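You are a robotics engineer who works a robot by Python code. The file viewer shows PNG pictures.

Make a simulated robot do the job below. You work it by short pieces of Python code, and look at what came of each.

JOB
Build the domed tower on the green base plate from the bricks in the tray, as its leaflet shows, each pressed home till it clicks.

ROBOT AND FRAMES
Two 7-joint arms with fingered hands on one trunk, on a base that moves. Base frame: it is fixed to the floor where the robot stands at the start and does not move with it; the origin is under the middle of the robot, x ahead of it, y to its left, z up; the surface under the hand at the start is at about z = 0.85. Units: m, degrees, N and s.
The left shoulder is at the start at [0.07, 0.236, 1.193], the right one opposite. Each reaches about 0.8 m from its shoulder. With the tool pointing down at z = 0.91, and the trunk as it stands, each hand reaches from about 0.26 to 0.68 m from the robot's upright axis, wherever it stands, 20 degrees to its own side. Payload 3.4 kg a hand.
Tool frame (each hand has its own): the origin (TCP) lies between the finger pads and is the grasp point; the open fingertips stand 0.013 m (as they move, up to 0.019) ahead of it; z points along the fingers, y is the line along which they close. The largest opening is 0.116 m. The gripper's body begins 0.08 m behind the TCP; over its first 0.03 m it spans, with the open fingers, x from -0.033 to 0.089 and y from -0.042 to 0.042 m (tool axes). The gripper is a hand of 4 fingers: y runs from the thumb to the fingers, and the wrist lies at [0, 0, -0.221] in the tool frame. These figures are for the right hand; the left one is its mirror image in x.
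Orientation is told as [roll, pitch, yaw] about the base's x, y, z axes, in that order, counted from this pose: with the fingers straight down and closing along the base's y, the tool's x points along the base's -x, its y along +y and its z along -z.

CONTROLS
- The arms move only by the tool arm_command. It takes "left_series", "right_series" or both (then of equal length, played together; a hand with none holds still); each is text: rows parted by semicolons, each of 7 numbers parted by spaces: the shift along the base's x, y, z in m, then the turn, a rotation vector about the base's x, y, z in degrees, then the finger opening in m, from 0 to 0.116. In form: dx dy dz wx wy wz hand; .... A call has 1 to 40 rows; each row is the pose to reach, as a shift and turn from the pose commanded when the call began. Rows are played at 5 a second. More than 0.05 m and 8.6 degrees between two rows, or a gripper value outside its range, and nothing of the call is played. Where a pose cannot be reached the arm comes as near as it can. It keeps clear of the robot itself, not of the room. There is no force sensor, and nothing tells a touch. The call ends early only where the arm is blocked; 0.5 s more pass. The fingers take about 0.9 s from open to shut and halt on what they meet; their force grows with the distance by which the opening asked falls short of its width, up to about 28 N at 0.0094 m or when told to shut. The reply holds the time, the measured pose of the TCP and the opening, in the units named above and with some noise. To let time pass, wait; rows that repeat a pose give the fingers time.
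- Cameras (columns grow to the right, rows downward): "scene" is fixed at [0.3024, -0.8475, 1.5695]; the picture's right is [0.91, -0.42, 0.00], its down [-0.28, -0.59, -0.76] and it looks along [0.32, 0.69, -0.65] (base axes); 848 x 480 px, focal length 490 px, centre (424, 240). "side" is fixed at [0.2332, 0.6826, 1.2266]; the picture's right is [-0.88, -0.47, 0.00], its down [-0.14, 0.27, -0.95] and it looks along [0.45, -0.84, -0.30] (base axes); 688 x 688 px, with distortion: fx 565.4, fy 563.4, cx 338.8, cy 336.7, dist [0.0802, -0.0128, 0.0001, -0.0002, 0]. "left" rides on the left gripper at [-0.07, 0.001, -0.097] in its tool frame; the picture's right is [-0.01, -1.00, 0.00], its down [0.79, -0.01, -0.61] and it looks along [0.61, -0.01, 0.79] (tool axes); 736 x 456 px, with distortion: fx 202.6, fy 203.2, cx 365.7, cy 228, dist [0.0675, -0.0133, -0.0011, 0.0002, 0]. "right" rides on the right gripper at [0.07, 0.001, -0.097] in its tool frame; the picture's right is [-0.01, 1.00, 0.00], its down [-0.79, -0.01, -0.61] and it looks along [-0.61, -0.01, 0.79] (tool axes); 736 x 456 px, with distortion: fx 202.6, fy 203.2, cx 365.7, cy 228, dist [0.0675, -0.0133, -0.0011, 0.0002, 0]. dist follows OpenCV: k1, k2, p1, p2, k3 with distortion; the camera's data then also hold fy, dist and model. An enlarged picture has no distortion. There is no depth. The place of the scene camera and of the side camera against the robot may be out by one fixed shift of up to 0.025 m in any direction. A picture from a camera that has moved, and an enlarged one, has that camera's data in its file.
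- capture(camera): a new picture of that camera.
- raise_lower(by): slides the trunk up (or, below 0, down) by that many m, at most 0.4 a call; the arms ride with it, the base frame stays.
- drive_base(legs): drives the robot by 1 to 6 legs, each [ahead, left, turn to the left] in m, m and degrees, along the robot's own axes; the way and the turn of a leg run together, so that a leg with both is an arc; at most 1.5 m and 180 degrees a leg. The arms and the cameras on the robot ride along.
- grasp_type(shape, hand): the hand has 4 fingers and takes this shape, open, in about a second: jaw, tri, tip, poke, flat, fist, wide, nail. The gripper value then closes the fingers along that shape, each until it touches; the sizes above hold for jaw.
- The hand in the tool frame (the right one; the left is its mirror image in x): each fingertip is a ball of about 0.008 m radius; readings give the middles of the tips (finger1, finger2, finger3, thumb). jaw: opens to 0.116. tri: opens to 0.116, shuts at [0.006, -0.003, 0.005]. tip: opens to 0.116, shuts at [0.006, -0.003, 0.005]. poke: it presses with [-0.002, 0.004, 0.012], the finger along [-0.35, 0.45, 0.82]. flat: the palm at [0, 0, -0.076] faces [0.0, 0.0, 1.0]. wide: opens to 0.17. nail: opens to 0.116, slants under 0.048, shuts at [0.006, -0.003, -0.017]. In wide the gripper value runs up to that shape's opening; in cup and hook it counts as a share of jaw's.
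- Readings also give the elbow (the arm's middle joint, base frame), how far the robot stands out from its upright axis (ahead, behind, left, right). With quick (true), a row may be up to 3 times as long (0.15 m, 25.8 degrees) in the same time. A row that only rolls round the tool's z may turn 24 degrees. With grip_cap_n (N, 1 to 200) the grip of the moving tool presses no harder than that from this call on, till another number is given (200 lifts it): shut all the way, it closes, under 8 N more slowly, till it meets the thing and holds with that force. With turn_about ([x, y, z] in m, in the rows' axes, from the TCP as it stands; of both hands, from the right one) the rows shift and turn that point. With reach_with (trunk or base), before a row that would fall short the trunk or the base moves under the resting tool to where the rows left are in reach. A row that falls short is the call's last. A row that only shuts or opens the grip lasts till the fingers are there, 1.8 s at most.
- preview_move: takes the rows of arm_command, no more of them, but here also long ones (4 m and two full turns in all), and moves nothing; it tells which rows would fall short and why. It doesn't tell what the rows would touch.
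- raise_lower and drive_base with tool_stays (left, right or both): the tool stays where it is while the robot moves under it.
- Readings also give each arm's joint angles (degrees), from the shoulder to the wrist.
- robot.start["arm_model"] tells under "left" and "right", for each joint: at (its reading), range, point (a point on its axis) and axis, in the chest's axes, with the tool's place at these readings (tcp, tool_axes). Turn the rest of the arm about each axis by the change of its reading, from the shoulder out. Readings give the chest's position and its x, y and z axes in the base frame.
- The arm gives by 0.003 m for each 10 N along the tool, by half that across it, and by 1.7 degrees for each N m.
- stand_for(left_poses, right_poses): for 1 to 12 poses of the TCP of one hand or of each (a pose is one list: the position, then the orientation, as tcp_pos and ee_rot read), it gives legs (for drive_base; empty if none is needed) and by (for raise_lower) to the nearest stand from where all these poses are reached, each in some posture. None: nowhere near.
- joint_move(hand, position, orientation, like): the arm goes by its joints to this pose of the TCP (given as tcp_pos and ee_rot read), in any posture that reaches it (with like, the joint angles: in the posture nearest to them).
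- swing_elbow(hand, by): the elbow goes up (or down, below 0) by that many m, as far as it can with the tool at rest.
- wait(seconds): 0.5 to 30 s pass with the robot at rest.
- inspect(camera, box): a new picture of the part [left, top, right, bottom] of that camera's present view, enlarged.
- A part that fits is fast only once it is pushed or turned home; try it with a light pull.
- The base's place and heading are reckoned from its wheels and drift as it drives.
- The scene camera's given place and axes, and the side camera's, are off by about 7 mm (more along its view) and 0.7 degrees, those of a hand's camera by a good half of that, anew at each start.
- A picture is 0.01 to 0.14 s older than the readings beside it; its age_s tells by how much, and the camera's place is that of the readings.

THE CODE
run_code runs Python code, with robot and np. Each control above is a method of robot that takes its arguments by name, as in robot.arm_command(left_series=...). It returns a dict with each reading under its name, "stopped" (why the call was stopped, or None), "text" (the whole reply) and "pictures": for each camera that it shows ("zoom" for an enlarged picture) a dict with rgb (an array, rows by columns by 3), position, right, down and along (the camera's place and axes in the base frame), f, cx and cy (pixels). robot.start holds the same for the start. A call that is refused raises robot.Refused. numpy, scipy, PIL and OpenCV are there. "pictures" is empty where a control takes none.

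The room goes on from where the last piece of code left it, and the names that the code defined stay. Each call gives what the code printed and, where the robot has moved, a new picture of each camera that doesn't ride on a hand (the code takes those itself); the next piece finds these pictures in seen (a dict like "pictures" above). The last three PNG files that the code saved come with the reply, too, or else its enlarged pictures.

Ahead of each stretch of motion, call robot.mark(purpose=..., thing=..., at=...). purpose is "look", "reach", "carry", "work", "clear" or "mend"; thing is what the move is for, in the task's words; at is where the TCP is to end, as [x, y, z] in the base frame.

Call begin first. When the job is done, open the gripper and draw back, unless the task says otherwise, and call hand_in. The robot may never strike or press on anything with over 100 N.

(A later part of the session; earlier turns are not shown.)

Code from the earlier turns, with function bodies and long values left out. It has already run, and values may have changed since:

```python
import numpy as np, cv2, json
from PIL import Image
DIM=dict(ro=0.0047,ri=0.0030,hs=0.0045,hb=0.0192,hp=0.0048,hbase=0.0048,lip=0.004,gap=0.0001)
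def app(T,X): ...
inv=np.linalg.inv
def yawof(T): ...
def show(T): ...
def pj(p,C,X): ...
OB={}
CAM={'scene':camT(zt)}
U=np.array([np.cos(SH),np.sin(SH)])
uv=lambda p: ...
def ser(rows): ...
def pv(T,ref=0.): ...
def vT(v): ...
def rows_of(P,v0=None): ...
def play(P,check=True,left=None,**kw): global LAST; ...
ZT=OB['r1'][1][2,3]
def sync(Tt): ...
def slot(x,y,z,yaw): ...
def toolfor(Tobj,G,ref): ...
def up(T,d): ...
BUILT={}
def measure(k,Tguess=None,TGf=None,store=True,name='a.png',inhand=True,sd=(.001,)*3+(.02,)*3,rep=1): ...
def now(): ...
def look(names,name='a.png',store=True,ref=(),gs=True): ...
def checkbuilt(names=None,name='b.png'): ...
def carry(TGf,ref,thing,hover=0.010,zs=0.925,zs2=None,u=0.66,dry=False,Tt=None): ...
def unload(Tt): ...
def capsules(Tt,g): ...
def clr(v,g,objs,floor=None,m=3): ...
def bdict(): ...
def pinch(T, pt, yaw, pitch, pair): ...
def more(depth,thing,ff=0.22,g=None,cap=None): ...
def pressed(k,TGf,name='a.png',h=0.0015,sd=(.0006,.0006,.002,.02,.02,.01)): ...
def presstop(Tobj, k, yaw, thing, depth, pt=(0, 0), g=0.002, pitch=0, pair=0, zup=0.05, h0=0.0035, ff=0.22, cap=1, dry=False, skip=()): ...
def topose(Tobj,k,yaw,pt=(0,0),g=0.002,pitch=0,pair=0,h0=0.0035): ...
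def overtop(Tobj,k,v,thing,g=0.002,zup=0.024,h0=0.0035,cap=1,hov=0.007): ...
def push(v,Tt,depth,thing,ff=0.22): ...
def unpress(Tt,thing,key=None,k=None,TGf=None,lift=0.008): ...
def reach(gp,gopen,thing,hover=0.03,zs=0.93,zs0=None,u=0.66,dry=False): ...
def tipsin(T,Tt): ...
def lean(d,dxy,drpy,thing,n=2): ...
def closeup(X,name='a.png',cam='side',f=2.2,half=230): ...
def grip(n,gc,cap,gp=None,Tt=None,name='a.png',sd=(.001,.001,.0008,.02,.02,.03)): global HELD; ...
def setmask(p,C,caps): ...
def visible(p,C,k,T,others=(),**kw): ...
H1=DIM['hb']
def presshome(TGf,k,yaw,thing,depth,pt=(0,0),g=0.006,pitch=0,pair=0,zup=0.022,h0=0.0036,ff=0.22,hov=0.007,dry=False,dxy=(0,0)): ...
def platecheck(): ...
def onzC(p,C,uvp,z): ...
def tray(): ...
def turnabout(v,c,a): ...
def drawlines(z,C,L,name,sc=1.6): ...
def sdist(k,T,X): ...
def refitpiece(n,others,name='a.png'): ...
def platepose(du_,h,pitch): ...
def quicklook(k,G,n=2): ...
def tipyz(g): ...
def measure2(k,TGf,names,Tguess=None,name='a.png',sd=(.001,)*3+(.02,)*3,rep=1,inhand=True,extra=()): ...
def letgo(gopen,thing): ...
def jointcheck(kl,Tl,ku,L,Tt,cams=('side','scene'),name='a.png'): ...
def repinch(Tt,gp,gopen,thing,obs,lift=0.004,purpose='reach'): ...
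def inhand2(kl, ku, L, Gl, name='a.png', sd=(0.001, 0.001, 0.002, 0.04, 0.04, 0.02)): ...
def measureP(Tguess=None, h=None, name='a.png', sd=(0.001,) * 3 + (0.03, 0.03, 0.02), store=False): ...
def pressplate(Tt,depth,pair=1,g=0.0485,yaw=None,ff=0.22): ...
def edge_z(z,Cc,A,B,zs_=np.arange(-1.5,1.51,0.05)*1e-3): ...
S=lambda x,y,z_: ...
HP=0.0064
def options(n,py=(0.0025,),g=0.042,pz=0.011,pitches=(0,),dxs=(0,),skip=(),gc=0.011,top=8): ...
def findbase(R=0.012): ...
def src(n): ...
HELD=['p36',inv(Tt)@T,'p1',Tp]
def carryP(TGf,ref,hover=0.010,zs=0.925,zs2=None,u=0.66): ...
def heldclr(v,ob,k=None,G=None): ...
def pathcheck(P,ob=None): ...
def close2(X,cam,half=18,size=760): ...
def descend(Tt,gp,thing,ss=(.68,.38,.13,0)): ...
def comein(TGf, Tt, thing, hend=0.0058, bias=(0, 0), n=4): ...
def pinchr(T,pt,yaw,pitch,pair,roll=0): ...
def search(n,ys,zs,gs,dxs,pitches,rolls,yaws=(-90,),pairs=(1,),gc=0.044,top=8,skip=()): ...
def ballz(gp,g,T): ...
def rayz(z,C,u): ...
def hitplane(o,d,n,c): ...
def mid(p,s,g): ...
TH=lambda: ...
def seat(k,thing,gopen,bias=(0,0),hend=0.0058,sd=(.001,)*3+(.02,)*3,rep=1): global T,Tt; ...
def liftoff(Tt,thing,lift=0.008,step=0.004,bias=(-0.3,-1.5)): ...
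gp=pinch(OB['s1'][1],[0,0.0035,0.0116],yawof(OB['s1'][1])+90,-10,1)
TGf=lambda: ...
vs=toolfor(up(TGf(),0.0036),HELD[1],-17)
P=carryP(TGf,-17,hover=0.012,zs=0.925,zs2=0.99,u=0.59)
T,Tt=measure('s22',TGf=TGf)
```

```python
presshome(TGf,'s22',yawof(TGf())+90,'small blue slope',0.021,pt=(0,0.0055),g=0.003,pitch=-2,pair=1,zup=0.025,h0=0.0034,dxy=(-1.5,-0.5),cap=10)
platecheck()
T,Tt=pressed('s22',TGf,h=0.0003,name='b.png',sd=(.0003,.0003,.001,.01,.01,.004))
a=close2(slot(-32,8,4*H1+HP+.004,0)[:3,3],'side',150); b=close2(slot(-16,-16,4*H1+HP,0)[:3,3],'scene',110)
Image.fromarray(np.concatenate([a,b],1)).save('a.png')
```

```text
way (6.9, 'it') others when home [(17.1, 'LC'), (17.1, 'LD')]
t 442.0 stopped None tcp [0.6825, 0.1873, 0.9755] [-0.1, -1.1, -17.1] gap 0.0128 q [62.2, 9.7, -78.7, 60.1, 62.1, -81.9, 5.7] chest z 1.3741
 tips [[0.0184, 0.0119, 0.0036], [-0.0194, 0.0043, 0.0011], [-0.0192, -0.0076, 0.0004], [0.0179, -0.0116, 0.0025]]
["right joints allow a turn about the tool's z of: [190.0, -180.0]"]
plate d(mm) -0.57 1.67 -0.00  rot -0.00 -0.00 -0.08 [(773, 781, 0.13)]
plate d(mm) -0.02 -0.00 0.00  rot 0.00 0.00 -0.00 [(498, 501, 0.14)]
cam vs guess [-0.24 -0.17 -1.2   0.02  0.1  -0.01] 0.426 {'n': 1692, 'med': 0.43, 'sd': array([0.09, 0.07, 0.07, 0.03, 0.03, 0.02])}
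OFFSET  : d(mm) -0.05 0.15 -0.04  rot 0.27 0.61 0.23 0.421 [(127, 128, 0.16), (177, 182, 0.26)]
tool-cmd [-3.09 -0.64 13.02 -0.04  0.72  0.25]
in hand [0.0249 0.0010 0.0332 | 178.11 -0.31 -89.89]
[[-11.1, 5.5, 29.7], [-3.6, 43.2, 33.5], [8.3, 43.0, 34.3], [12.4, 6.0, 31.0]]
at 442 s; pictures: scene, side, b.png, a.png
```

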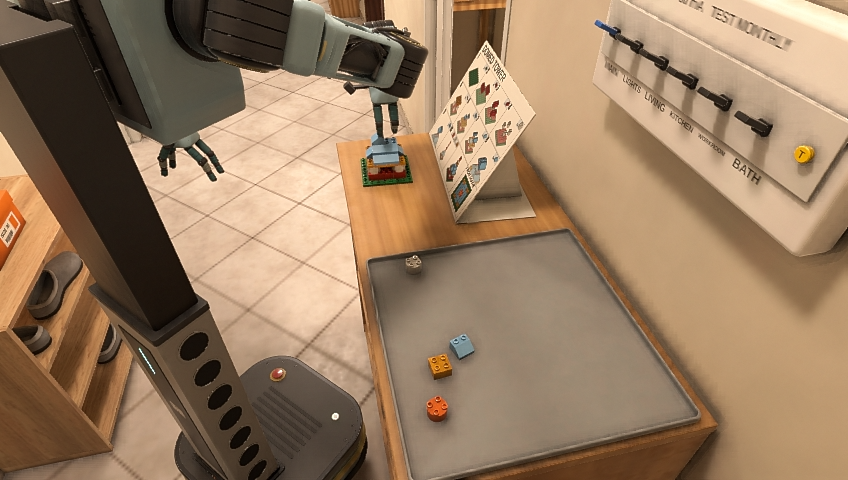

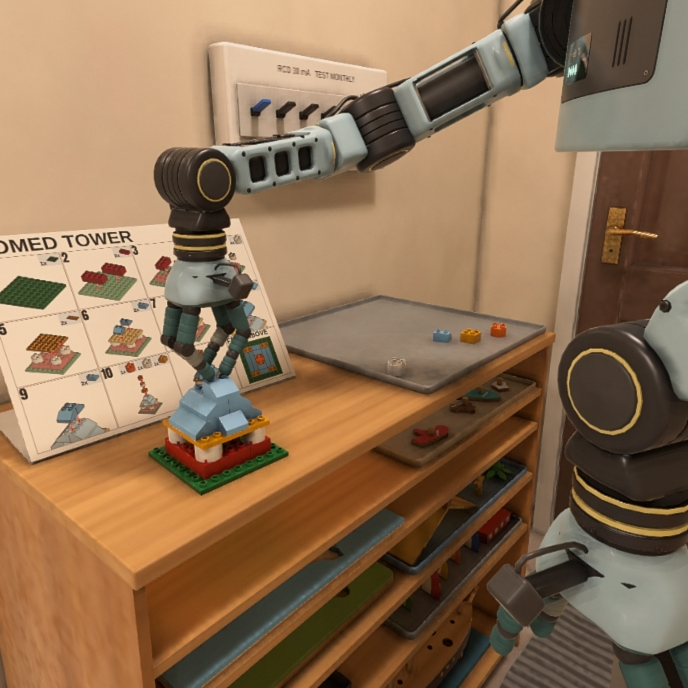

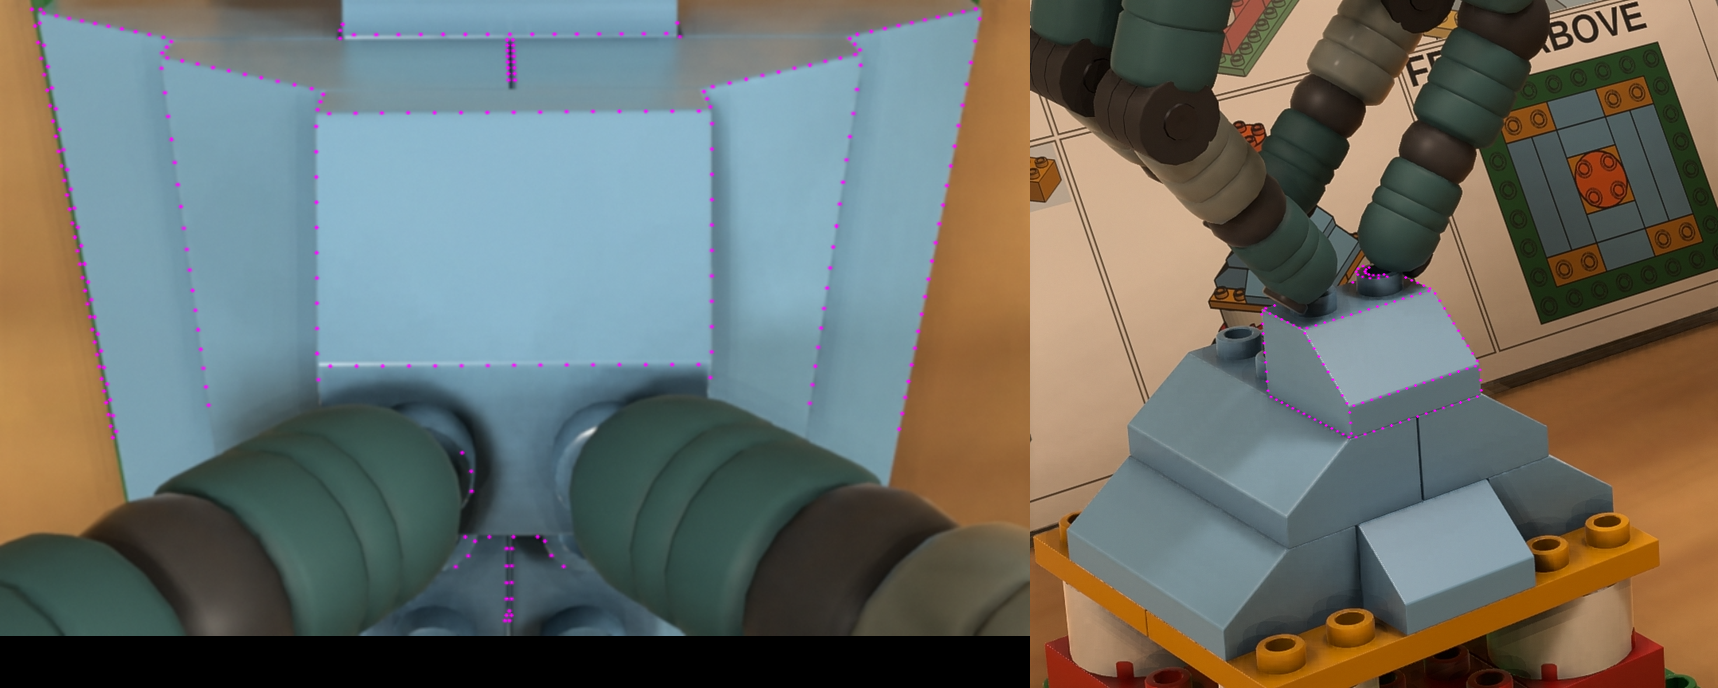

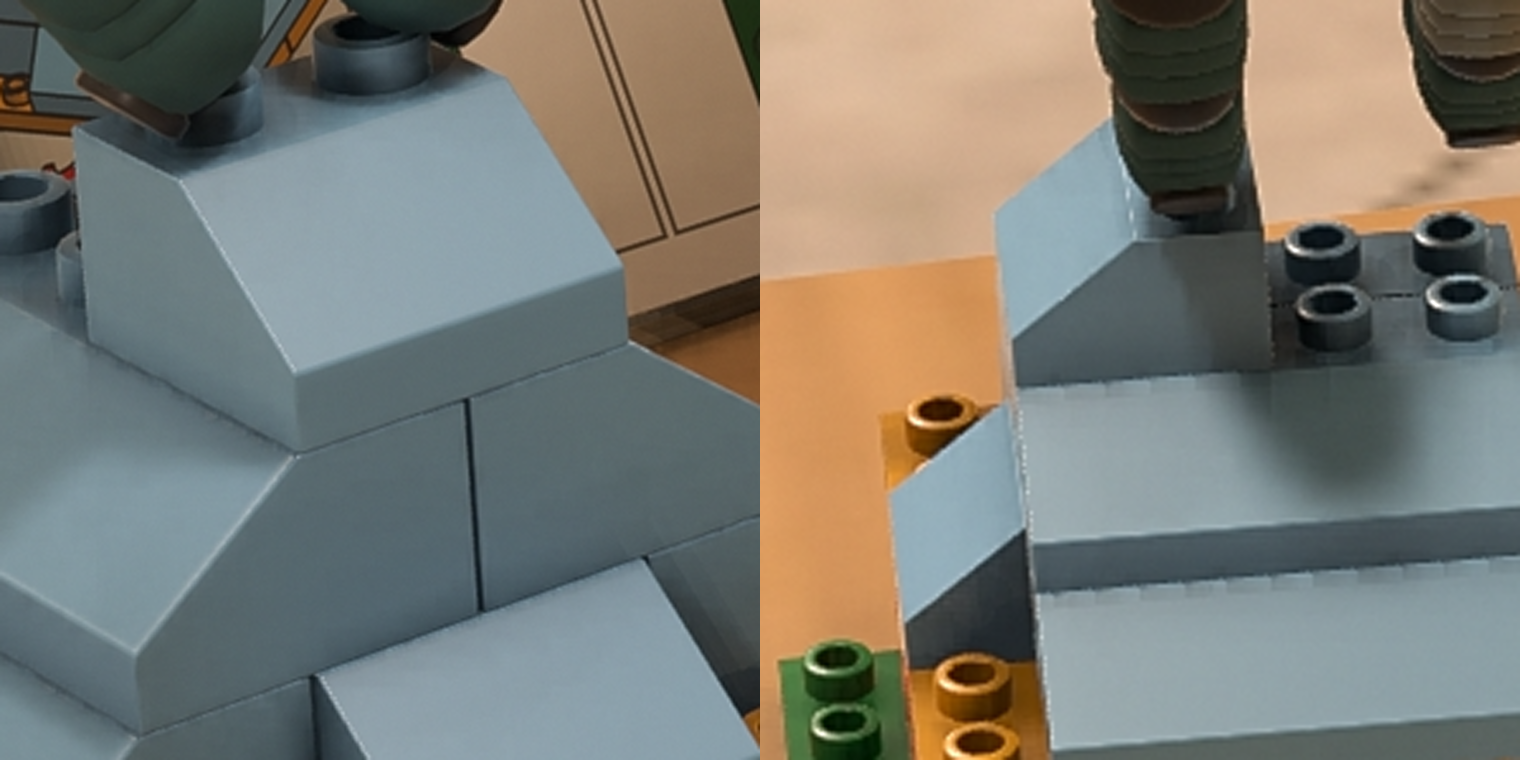

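```python
BUILT['S3']=('s22',inv(OB['base'][1])@TGf())
liftoff(Tt,'small blue slope',lift=0.010)
checkbuilt(['S3','LC','LD'],name=None); sync(now())
print((inv(OB['s3'][1])@OB['ye'][1])[:3,3]*1e3)
search('s3',(0.005,0.007),(0.012,0.0135),(0.038,0.042),(0,0.002),(15,25),(0,),gc=0.011,top=12)
```

```text
t 443.8 stopped None tcp [0.6803, 0.1865, 0.9841] [-0.3, -2.1, -17.3] gap 0.0101 q [62.6, 11.5, -78.7, 65.1, 61.3, -84.0, 8.7] chest z 1.3748
 tips [[0.019, 0.0131, 0.0041], [-0.0194, 0.0043, 0.0011], [-0.0192, -0.0076, 0.0004], [0.018, -0.0109, 0.0039]]
["right joints allow a turn about the tool's z of: [190.0, -180.0]"]
plate d(mm) 0.24 -0.76 0.68  rot -0.00 0.00 0.65 [(573, 784, 0.61)]
LC height error mm 0.43 0.19 [(205, 337, 0.73)]
LD height error mm 0.95 0.25 [(30, 88, 0.28)]
S3 height error mm -3.46 0.12 [(152, 226, 0.53)]
[-54.588  -14.6387   0.    ]
s3 (3.9, -85, 1, 'y', 0.007, 'z', 0.0135, 'g', 0.042, 'dx', 0, 'p', -25, 'r', 0, (3.9, 'floor'), (11.2, 'ye'))
s3 (3.8, -85, 1, 'y', 0.007, 'z', 0.0135, 'g', 0.042, 'dx', 0, 'p', -15, 'r', 0, (3.8, 'ye'), (9.9, 'ye'))
s3 (3.3, -85, 1, 'y', 0.007, 'z', 0.0135, 'g', 0.042, 'dx', 0.002, 'p', -15, 'r', 0, (3.3, 's3'), (11.0, 'ye'))
s3 (3.3, -85, 1, 'y', 0.007, 'z', 0.0135, 'g', 0.042, 'dx', 0.002, 'p', -25, 'r', 0, (3.3, 's3'), (12.3, 'ye'))
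s3 (3.3, -85, 1, 'y', 0.007, 'z', 0.0135, 'g', 0.038, 'dx', 0, 'p', -15, 'r', 0, (3.3, 's3'), (9.9, 'ye'))
s3 (3.3, -85, 1, 'y', 0.007, 'z', 0.0135, 'g', 0.038, 'dx', 0, 'p', -25, 'r', 0, (3.3, 's3'), (11.2, 'ye'))
s3 (3.3, -85, 1, 'y', 0.005, 'z', 0.0135, 'g', 0.042, 'dx', 0.002, 'p', -25, 'r', 0, (3.3, 's3'), (10.9, 'ye'))
s3 (3.3, -85, 1, 'y', 0.005, 'z', 0.0135, 'g', 0.038, 'dx', 0, 'p', -25, 'r', 0, (3.3, 's3'), (9.7, 'ye'))
s3 (2.7, -85, 1, 'y', 0.005, 'z', 0.0135, 'g', 0.042, 'dx', 0.002, 'p', -15, 'r', 0, (2.7, 'ye'), (9.7, 'ye'))
s3 (2.6, -85, 1, 'y', 0.005, 'z', 0.0135, 'g', 0.038, 'dx', 0, 'p', -15, 'r', 0, (2.6, 'ye'), (8.4, 'ye'))
s3 (2.4, -85, 1, 'y', 0.007, 'z', 0.012, 'g', 0.042, 'dx', 0.002, 'p', -15, 'r', 0, (2.4, 'floor'), (10.4, 'ye'))
s3 (2.4, -85, 1, 'y', 0.007, 'z', 0.012, 'g', 0.042, 'dx', 0.002, 'p', -25, 'r', 0, (2.4, 'floor'), (12.0, 'ye'))
at 444 s; pictures: scene, side, 2113_zoom.png, 2114_zoom.png, 2115_zoom.png
```

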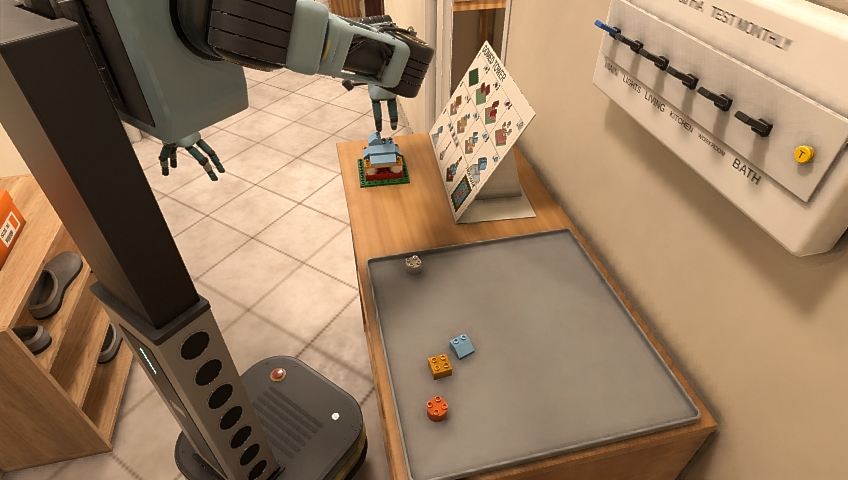

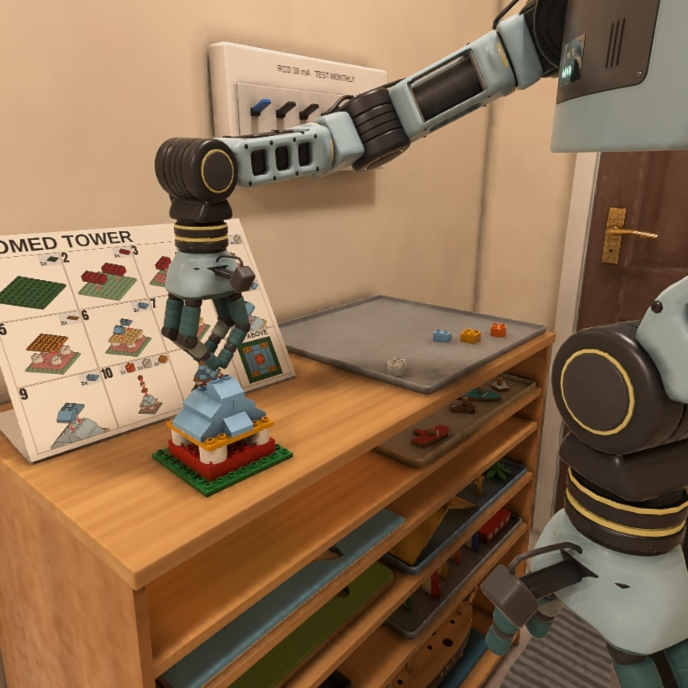

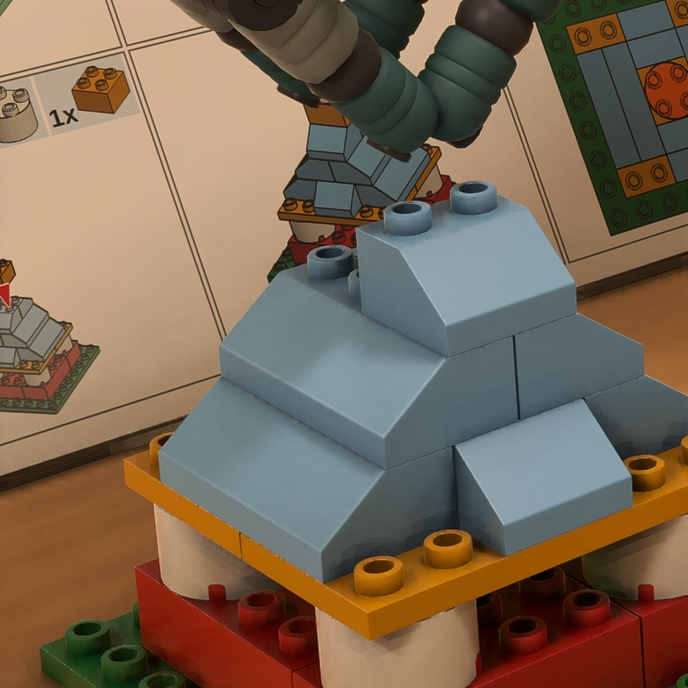

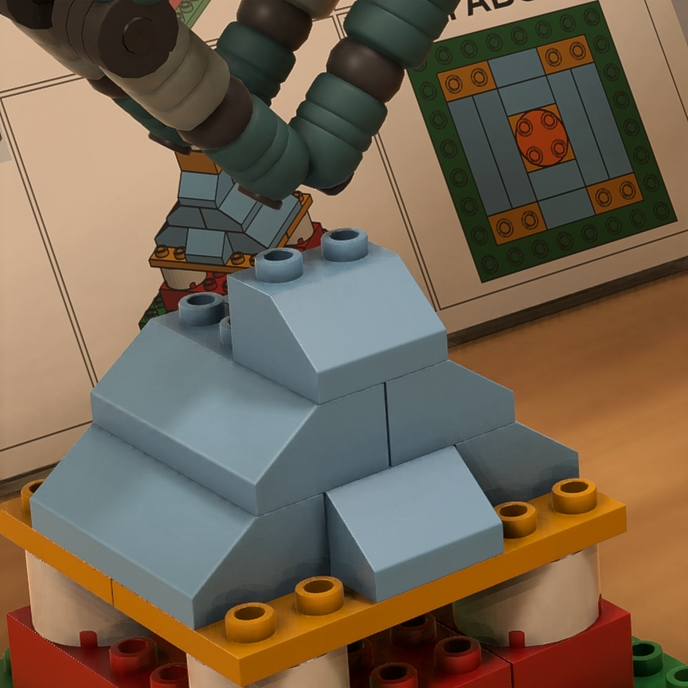

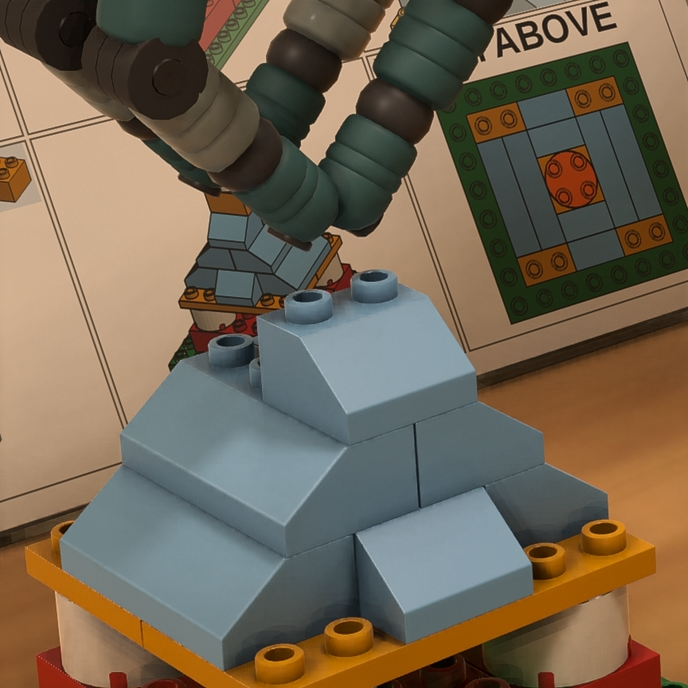

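```python
findbase(0.016)
checkbuilt(['S3','LC','LD'],name='b.png'); print(show(OB['base'][1]),uv(OB['base'][1][:3,3]))
print('loaded',pv(Tt,-17),'now',pv(now(),-17))
p0=robot.start['pictures']['side']; B=OB['base'][1]
im=cv2.resize(p0['rgb'][400:520,120:320],None,fx=5,fy=5,interpolation=cv2.INTER_CUBIC).copy()
X=app(B,[[a*.064,b*.064,DIM['hbase']] for a,b in ((1,1),(1,-1),(-1,-1),(-1,1))]); u=(pj(p0,CAM['side'],X)+0.5-[120,400])*5
cv2.polylines(im,[u.astype(np.int32)],True,(255,0,255),1); Image.fromarray(im).save('a.png')
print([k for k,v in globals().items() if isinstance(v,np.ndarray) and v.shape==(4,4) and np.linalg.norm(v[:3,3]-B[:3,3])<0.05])
```

```text
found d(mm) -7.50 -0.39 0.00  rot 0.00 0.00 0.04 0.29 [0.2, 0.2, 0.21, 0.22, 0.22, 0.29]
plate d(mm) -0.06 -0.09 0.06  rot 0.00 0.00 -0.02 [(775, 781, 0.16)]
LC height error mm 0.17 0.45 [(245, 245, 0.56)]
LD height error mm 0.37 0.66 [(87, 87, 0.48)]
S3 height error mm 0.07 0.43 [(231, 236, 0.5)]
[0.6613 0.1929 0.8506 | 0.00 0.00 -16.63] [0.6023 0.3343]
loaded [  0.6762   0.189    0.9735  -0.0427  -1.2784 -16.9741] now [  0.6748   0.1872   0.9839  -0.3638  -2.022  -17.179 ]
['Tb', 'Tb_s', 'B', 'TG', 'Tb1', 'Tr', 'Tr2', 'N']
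at 444 s; pictures: b.png, a.png
```

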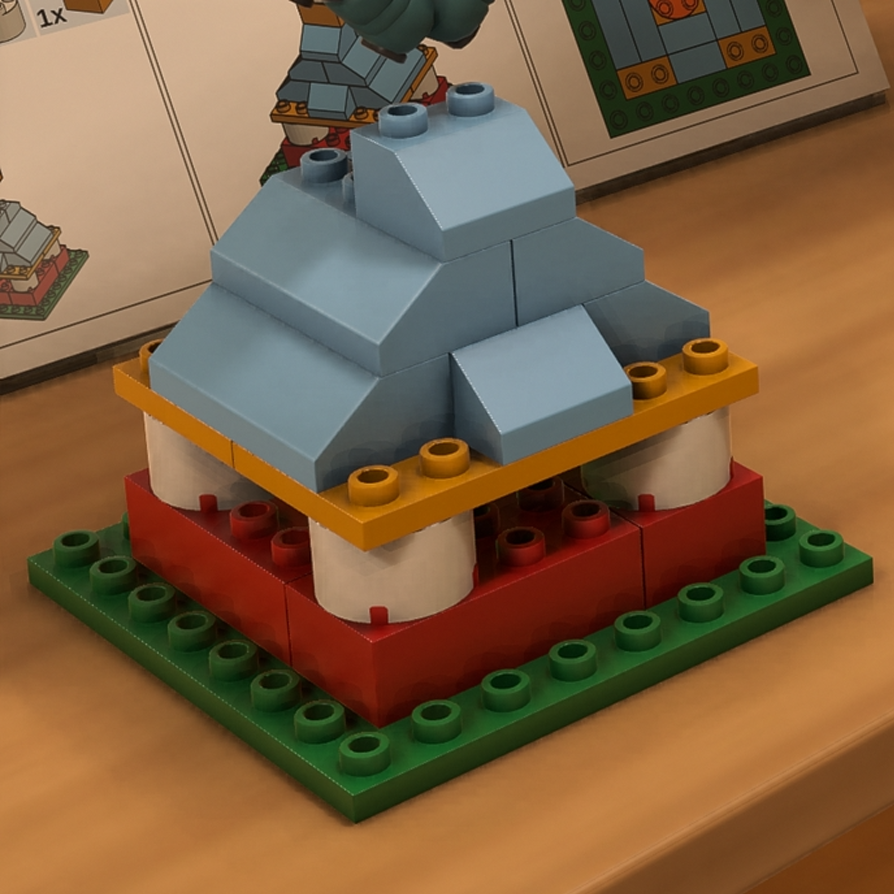

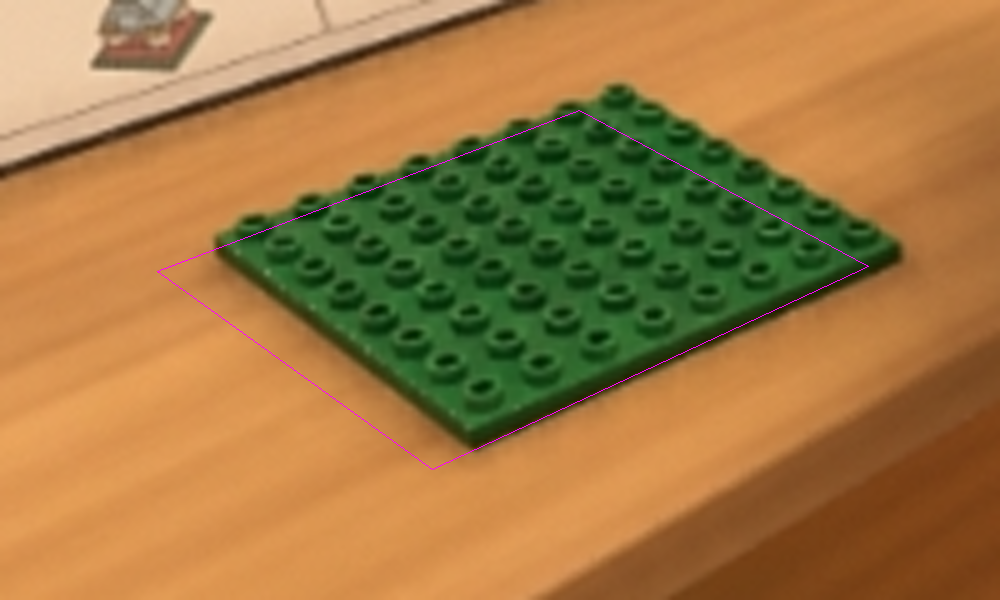

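```python
sync(now())
gp=pinch(OB['s3'][1],[0.0005,0.006,0.0128],yawof(OB['s3'][1])-90,-20,1); print(gp,[clr(gp+[0,0,h,0,0,0],0.040,tray(),floor=ZT) for h in (0,.008,.016)])
reach(gp,0.040,'small blue slope',hover=0.026,zs=0.935,zs0=0.998,u=0.61)
Z,C,Cn,Tt=look(['s3','ye','or']); tipsin(OB['s3'][1],Tt)
```

```text
[  0.5701  -0.4093   0.8793   0.     -20.     -84.6791] [[(3.1, 'floor'), (3.8, 's3'), (3.8, 'ye')], [(3.9, 's3'), (4.2, 'ye'), (11.1, 'floor')], [(5.8, 'ye'), (7.2, 's3'), (19.1, 'floor')]]
rows 18 clear (13.4, 's3')
t 449.2 stopped None tcp [0.5761, -0.4105, 0.904] [0.2, -19.8, -84.8] gap 0.0393 q [31.8, 99.8, -98.6, 116.8, 41.5, -47.2, 71.5] chest z 1.3745
 tips [[0.0191, 0.0282, 0.0053], [-0.0189, 0.0276, 0.0051], [-0.0193, -0.0281, 0.005], [0.019, -0.0283, 0.0052]]
["right joints allow a turn about the tool's z of: [100.0, -250.0]"]
cam vs guess [ 0.04  0.41 -0.06 -0.13 -0.02 -0.03] 0.441 {'n': 259, 'med': 0.35, 'sd': array([0.24, 0.26, 0.17, 0.12, 0.1 , 0.06])}
tool-cmd [-0.3   1.3  -0.13  0.19 -0.01 -0.11]
tips in piece [[28.6, 7.2, 38.3], [27.9, -28.4, 51.4], [-27.8, -28.7, 51.5], [-27.9, 7.2, 38.2]]
at 449 s; pictures: scene, side, a.png
```

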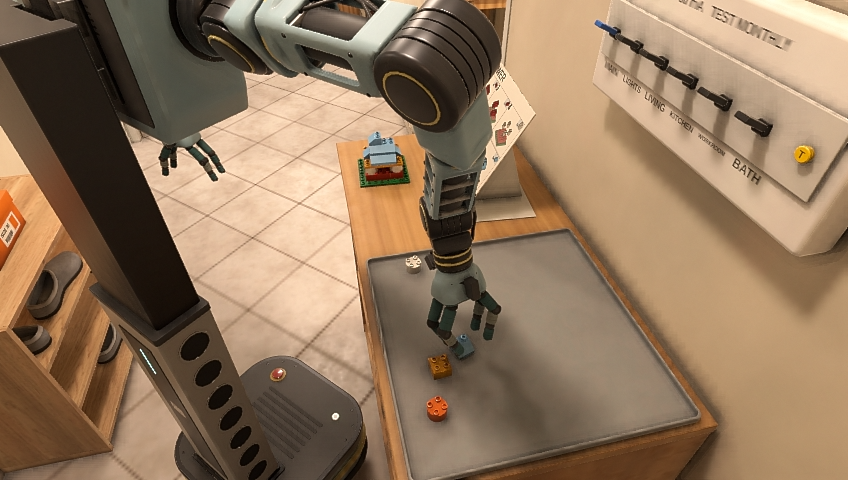

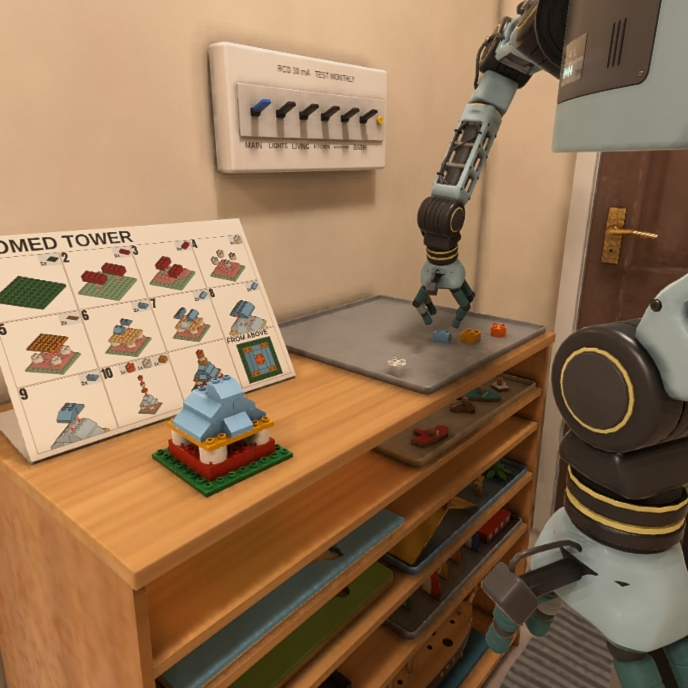

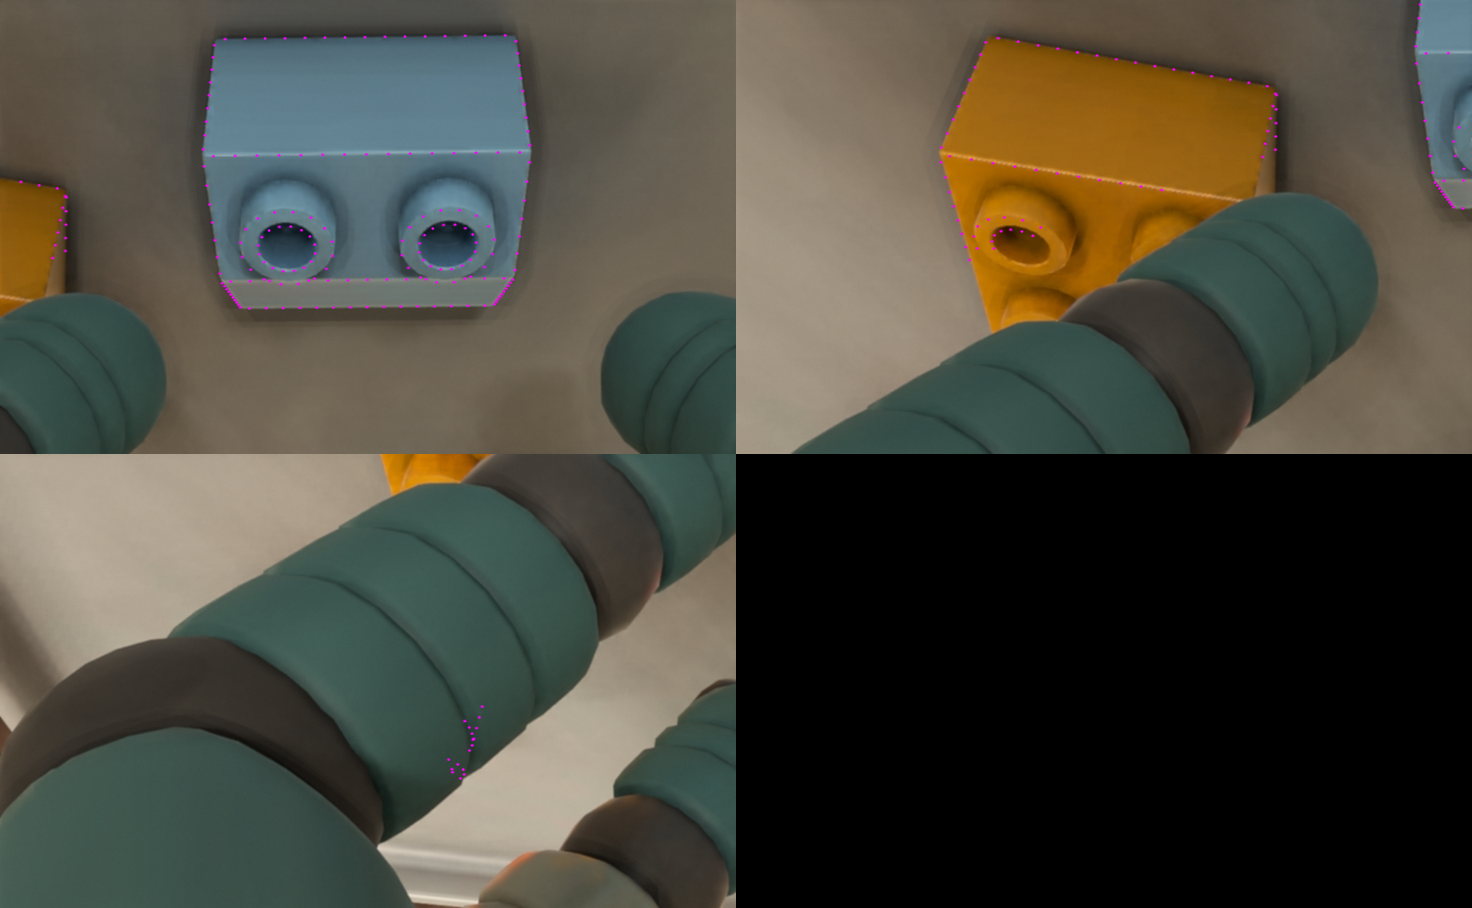

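```python
descend(Tt,gp,'small blue slope')
Z,C,Cn,Tt=look(['s3','ye'],name=None,store=False); tipsin(OB['s3'][1],Tt)
T,Tt=grip('s3',0.020,4,gp,Tt)
TGf=lambda:slot(16,0,4*H1+HP,90); TH=lambda:slot(22,0,4*H1+HP,90)
vs=toolfor(up(TGf(),0.0036),HELD[1],-17); print(vs,[clr(vs,gg,bdict(),m=2) for gg in (0.028,0.042)])
P=carryP(TH,-17,hover=0.012,zs=0.93,zs2=0.995,u=0.63); pathcheck(P)
print(robot.preview_move(right_series=ser(rows_of(P)))['text'])
```

```text
t 450.3 stopped None tcp [0.5764, -0.4104, 0.8798] [0.2, -19.8, -84.8] gap 0.0393 q [30.6, 94.7, -99.8, 111.6, 39.7, -45.4, 74.0] chest z 1.3745
 tips [[0.0191, 0.0282, 0.0053], [-0.0189, 0.0276, 0.0051], [-0.0193, -0.0281, 0.005], [0.019, -0.0283, 0.0052]]
["right joints allow a turn about the tool's z of: [100.0, -240.0]"]
cam vs guess [ 0.42 -0.21  0.47 -0.01 -0.07  0.04] 0.426 {'n': 223, 'med': 0.4, 'sd': array([0.19, 0.22, 0.15, 0.11, 0.1 , 0.07])}
tool-cmd [ 0.42  0.07 -0.18  0.16  0.13 -0.11]
tips in piece [[29.2, 5.9, 12.2], [28.5, -29.7, 25.3], [-27.2, -30.0, 25.4], [-27.3, 5.9, 12.2]]
t 451.4 stopped None tcp [0.5765, -0.4105, 0.8798] [0.2, -19.8, -84.8] gap 0.0257 q [30.6, 94.8, -99.8, 111.6, 39.7, -45.4, 74.0] chest z 1.3745
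 tips [[0.0184, 0.0209, 0.0047], [-0.0192, 0.0152, 0.0033], [-0.0196, -0.0137, 0.0033], [0.0186, -0.0237, 0.0052]]
["right joints allow a turn about the tool's z of: [100.0, -240.0]"]
moved d(mm) 0.37 0.51 0.81  rot -0.71 0.23 -0.46 0.503 [(263, 264, 0.32)]
in hand [0.0175 -0.0002 0.0185 | -160.74 -0.76 90.25] tool-cmd [-0.29  0.29  0.49  0.01  0.02  0.08]
[[20.9, 5.6, 12.9], [15.3, -29.5, 26.6], [-13.5, -30.1, 26.4], [-23.7, 5.2, 11.9]]
[  0.6866   0.1854   0.9667   0.6752 -19.2665 -16.37  ] [[(3.9, 'S3'), (6.9, 'LD')], [(8.7, 'S3'), (12.1, 'LD')]]
0 [  0.571  -0.409   0.892   0.156 -19.868 -84.79    0.02 ] (20.5, 'ye') (12.9, 'ye')
1 [  0.571  -0.409   0.917   0.157 -19.868 -84.723   0.02 ] (28.1, 'ye') (28.4, 'ye')
2 [  0.589  -0.386   0.936   0.18  -19.841 -81.635   0.02 ] (56.4, 'ye') (60.2, 'ye')
3 [  0.616  -0.352   0.944   0.215 -19.8   -77.05    0.02 ] (92.8, 'ye') (94.9, 'ye')
4 [  0.64   -0.317   0.952   0.251 -19.759 -72.352   0.02 ] (105.5, 'w1') (112.6, 'w1')
5 [  0.656  -0.277   0.96    0.289 -19.715 -67.359   0.02 ] (88.3, 'w1') (95.2, 'w1')
6 [  0.661  -0.235   0.968   0.327 -19.671 -62.333   0.02 ] (82.0, 'w1') (85.9, 'w1')
7 [  0.658  -0.192   0.975   0.363 -19.628 -57.496   0.02 ] (83.5, 'w1') (86.1, 'w1')
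8 [  0.65   -0.149   0.982   0.399 -19.587 -52.855   0.02 ] (90.4, 'w1') (90.8, 'w1')
9 [  0.644  -0.106   0.987   0.434 -19.546 -48.167   0.02 ] (101.2, 'rim') (106.2, 'rim')
10 [  0.643  -0.063   0.991   0.47  -19.504 -43.411   0.02 ] (122.3, 'rim') (128.5, 'rim')
11 [  0.646  -0.019   0.994   0.506 -19.462 -38.643   0.02 ] (124.1, 'LA') (114.7, 'S3')
12 [  0.653   0.024   0.995   0.542 -19.421 -33.915   0.02 ] (90.9, 'LA') (79.0, 'S3')
13 [  0.664   0.067   0.995   0.578 -19.38  -29.241   0.02 ] (58.3, 'S3') (52.3, 'S3')
14 [  0.674   0.109   0.995   0.613 -19.339 -24.572   0.02 ] (24.5, 'S3') (28.9, 'S3')
15 [  0.683   0.144   0.995   0.642 -19.304 -20.681   0.02 ] (13.9, 'S3') (22.1, 'S3')
16 [  0.689   0.171   0.995   0.665 -19.279 -17.764   0.02 ] (8.4, 'S3') (16.5, 'S3')
17 [  0.692   0.183   0.984   0.675 -19.267 -16.409   0.02 ] (6.3, 'S3') (10.4, 'S3')
18 [  0.692   0.184   0.975   0.675 -19.266 -16.37    0.02 ] (6.3, 'S3') (9.2, 'S3')
every row is in reach
right fingertips at the last pose, as now bent (base frame): [[0.689, 0.206, 0.965], [0.721, 0.191, 0.979], [0.713, 0.164, 0.979], [0.677, 0.164, 0.965]]
at 451 s; pictures: scene, side, a.png
```

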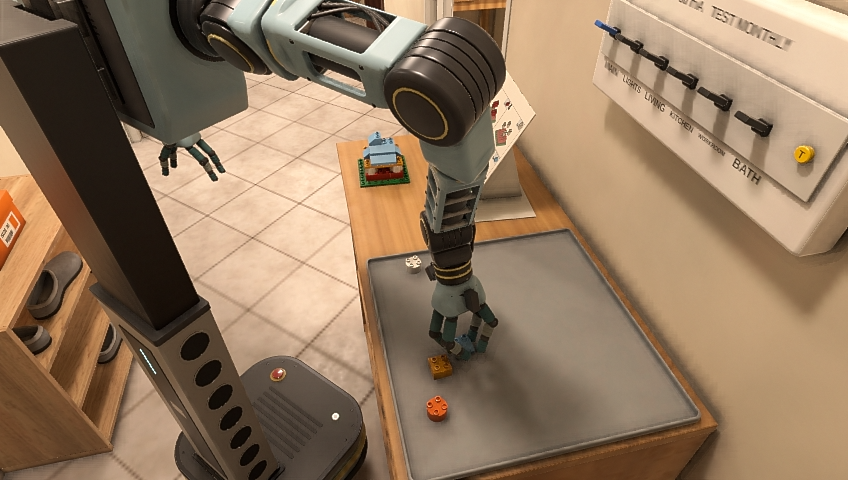

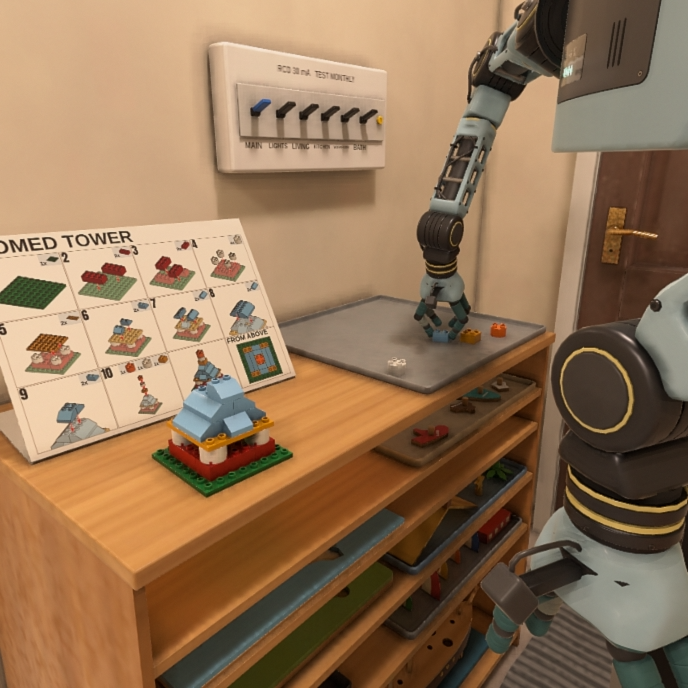

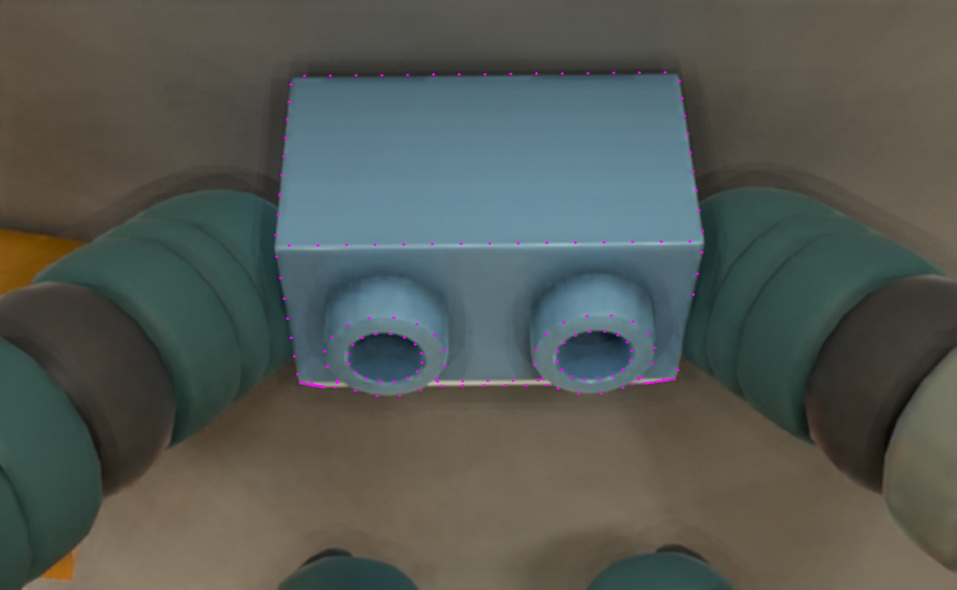

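```python
carry(TH,-17,'small blue slope',hover=0.012,zs=0.93,zs2=0.998,u=0.63)
platecheck()
T,Tt=measure('s22',TGf=TGf)
```

```text
rows 19 to [  0.6924   0.1837   0.9751   0.6752 -19.2665 -16.37  ]
t 456.7 stopped None tcp [0.6972, 0.1812, 0.9764] [0.6, -19.3, -16.3] gap 0.0243 q [62.2, 9.9, -85.0, 69.2, 45.4, -85.4, 17.7] chest z 1.3745
 tips [[0.0184, 0.0209, 0.0047], [-0.0185, 0.0138, 0.0028], [-0.0192, -0.0124, 0.0018], [0.0186, -0.0237, 0.0052]]
["right joints allow a turn about the tool's z of: [180.0, -200.0]"]
plate d(mm) 0.03 0.04 -0.01  rot 0.00 0.00 -0.05 [(774, 781, 0.14)]
plate d(mm) -0.01 0.00 0.00  rot 0.00 0.00 -0.00 [(496, 501, 0.14)]
cam vs guess [ 0.5  -0.64  0.79  0.07  0.03  0.07] 0.456 {'n': 495, 'med': 0.4, 'sd': array([0.09, 0.11, 0.1 , 0.05, 0.05, 0.06])}
OFFSET  : d(mm) 5.86 -0.39 10.68  rot 0.45 1.69 0.11 0.417 [(196, 225, 0.41), (167, 172, 0.41)]
tool-cmd [ 0.03 -0.52 -0.79 -0.12  0.03  0.13]
in hand [0.0179 -0.0000 0.0189 | -159.08 -0.25 90.47]
at 457 s; pictures: scene, side, a.png
```

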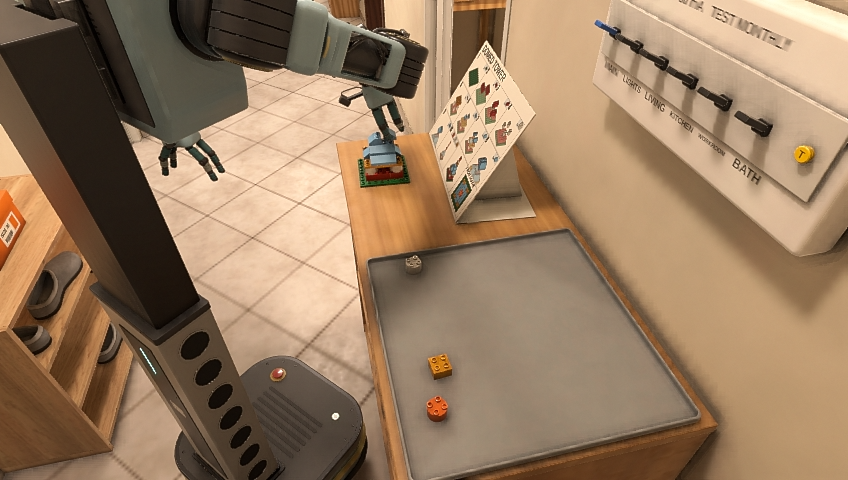

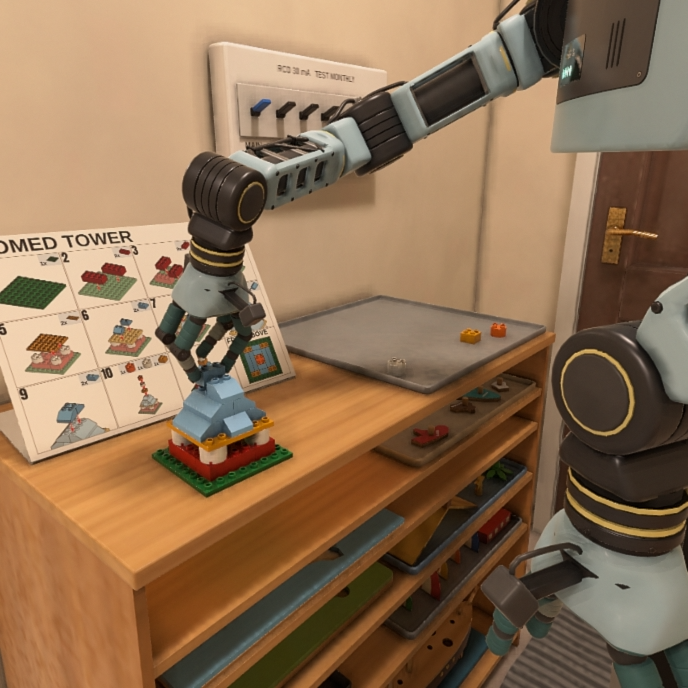

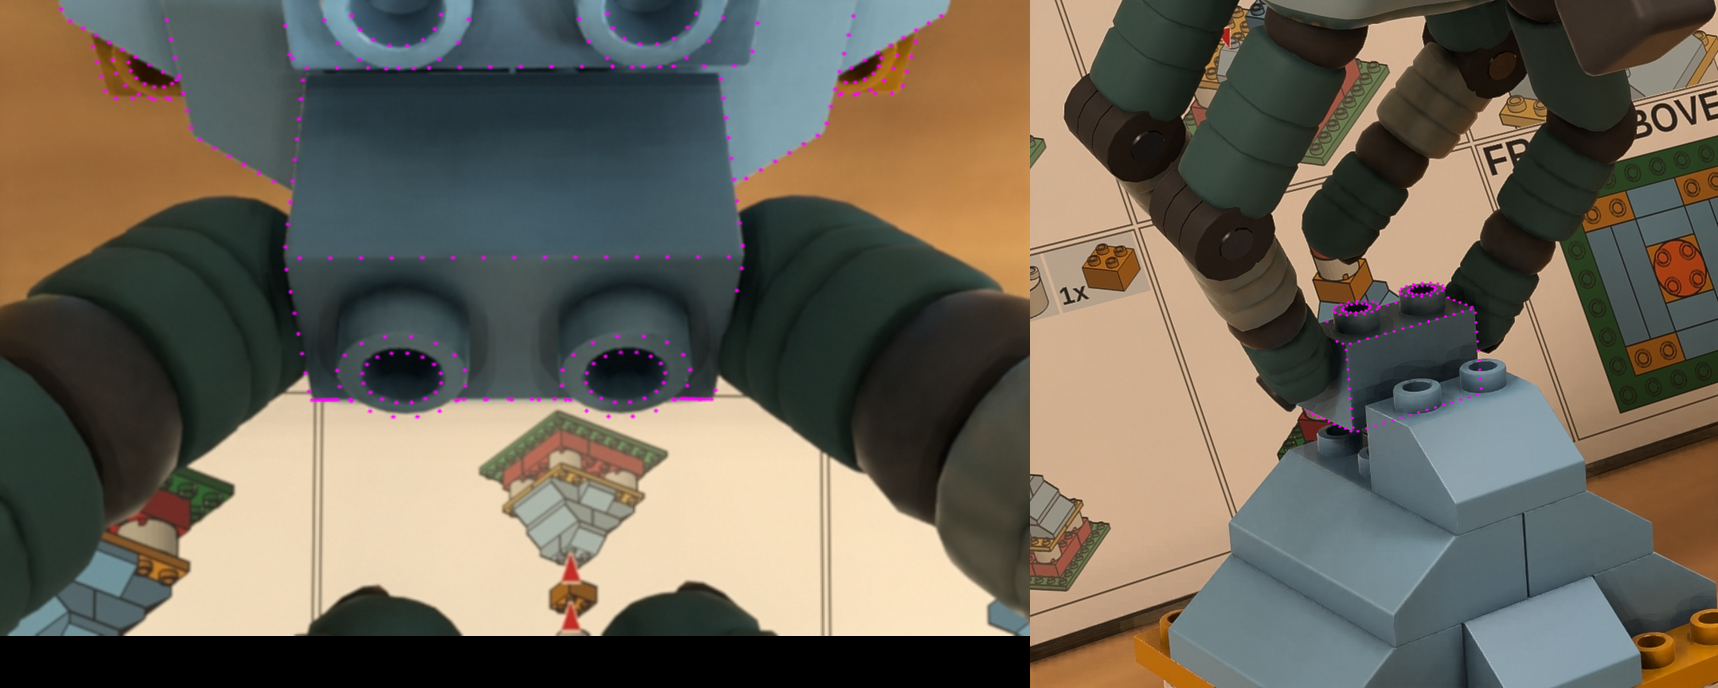

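```python
seat('s22','small blue slope',0.042,bias=(0.4,0),hend=0.0062)
```

```text
t 457.8 stopped None tcp [0.6919, 0.1822, 0.9715] [0.0, -21.0, -16.3] gap 0.0243 q [61.9, 8.6, -86.1, 68.8, 43.9, -86.1, 19.1] chest z 1.3745
 tips [[0.0184, 0.0209, 0.0047], [-0.0185, 0.0138, 0.0028], [-0.0192, -0.0124, 0.0018], [0.0186, -0.0237, 0.0052]]
["right joints allow a turn about the tool's z of: [180.0, -200.0]"]
plate d(mm) -0.01 0.00 0.00  rot 0.00 0.00 -0.00 [(496, 501, 0.15)]
cam vs guess [ 0.07  0.66  0.01  0.16  0.01 -0.01] 0.44 {'n': 528, 'med': 0.58, 'sd': array([0.09, 0.12, 0.1 , 0.06, 0.05, 0.06])}
OFFSET  : d(mm) 1.30 -0.34 7.50  rot -0.02 0.07 0.26 0.382 [(184, 203, 0.5), (158, 163, 0.51)]
tool-cmd [ 0.75 -0.62  1.34 -0.03  0.16  0.11]
in hand [0.0179 0.0001 0.0190 | -159.18 -0.18 90.33]
t 458.7 stopped None tcp [0.6914, 0.1837, 0.9679] [0.1, -21.0, -16.3] gap 0.0246 q [61.5, 8.2, -86.2, 68.1, 43.6, -85.6, 19.1] chest z 1.3745
 tips [[0.0184, 0.0209, 0.0047], [-0.0185, 0.0138, 0.0028], [-0.0192, -0.0124, 0.0018], [0.0186, -0.0237, 0.0052]]
["right joints allow a turn about the tool's z of: [180.0, -200.0]"]
plate d(mm) 0.01 0.26 -0.06  rot -0.00 -0.00 0.07 [(773, 780, 0.15)]
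plate d(mm) -0.09 0.05 0.00  rot 0.00 0.00 -0.00 [(497, 501, 0.13)]
cam vs guess [-0.41  0.62  1.    0.08 -0.05  0.  ] 0.413 {'n': 1344, 'med': 0.54, 'sd': array([0.07, 0.09, 0.06, 0.05, 0.04, 0.03])}
OFFSET  : d(mm) -0.34 -0.01 3.72  rot 0.10 -0.52 0.19 0.403 [(193, 194, 0.46), (138, 142, 0.4)]
tool-cmd [-0.3   0.26  0.52  0.07 -0.05  0.26]
in hand [0.0180 0.0000 0.0187 | -159.65 -0.16 90.37]
t 460.1 stopped None tcp [0.6919, 0.1849, 0.967] [0.1, -21.0, -16.3] gap 0.041 q [61.5, 8.1, -86.2, 67.9, 43.5, -85.5, 19.1] chest z 1.3745
 tips [[0.0193, 0.0292, 0.0053], [-0.0192, 0.029, 0.0046], [-0.0187, -0.0281, 0.0049], [0.0187, -0.0298, 0.0048]]
["right joints allow a turn about the tool's z of: [180.0, -200.0]"]
plate d(mm) -0.00 0.00 -0.05  rot 0.00 0.00 -0.00 [(774, 781, 0.14)]
plate d(mm) -0.08 0.04 0.00  rot 0.00 0.00 -0.01 [(497, 501, 0.14)]
cam vs guess [ 0.14 -0.26  0.24  0.1   0.02  0.04] 0.414 {'n': 1401, 'med': 0.55, 'sd': array([0.07, 0.08, 0.06, 0.04, 0.04, 0.03])}
OFFSET  : d(mm) -0.11 0.12 3.58  rot 0.46 -0.56 0.37 0.385 [(197, 199, 0.29), (161, 164, 0.37)]
tool-cmd [-0.06  0.57 -0.48  0.05 -0.02  0.25]
tips in piece [[29.4, 6.1, 11.1], [29.4, -29.8, 25.1], [-27.7, -29.6, 25.0], [-29.6, 5.5, 12.2]]
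at 460 s; pictures: scene, side, b.png, a.png
```

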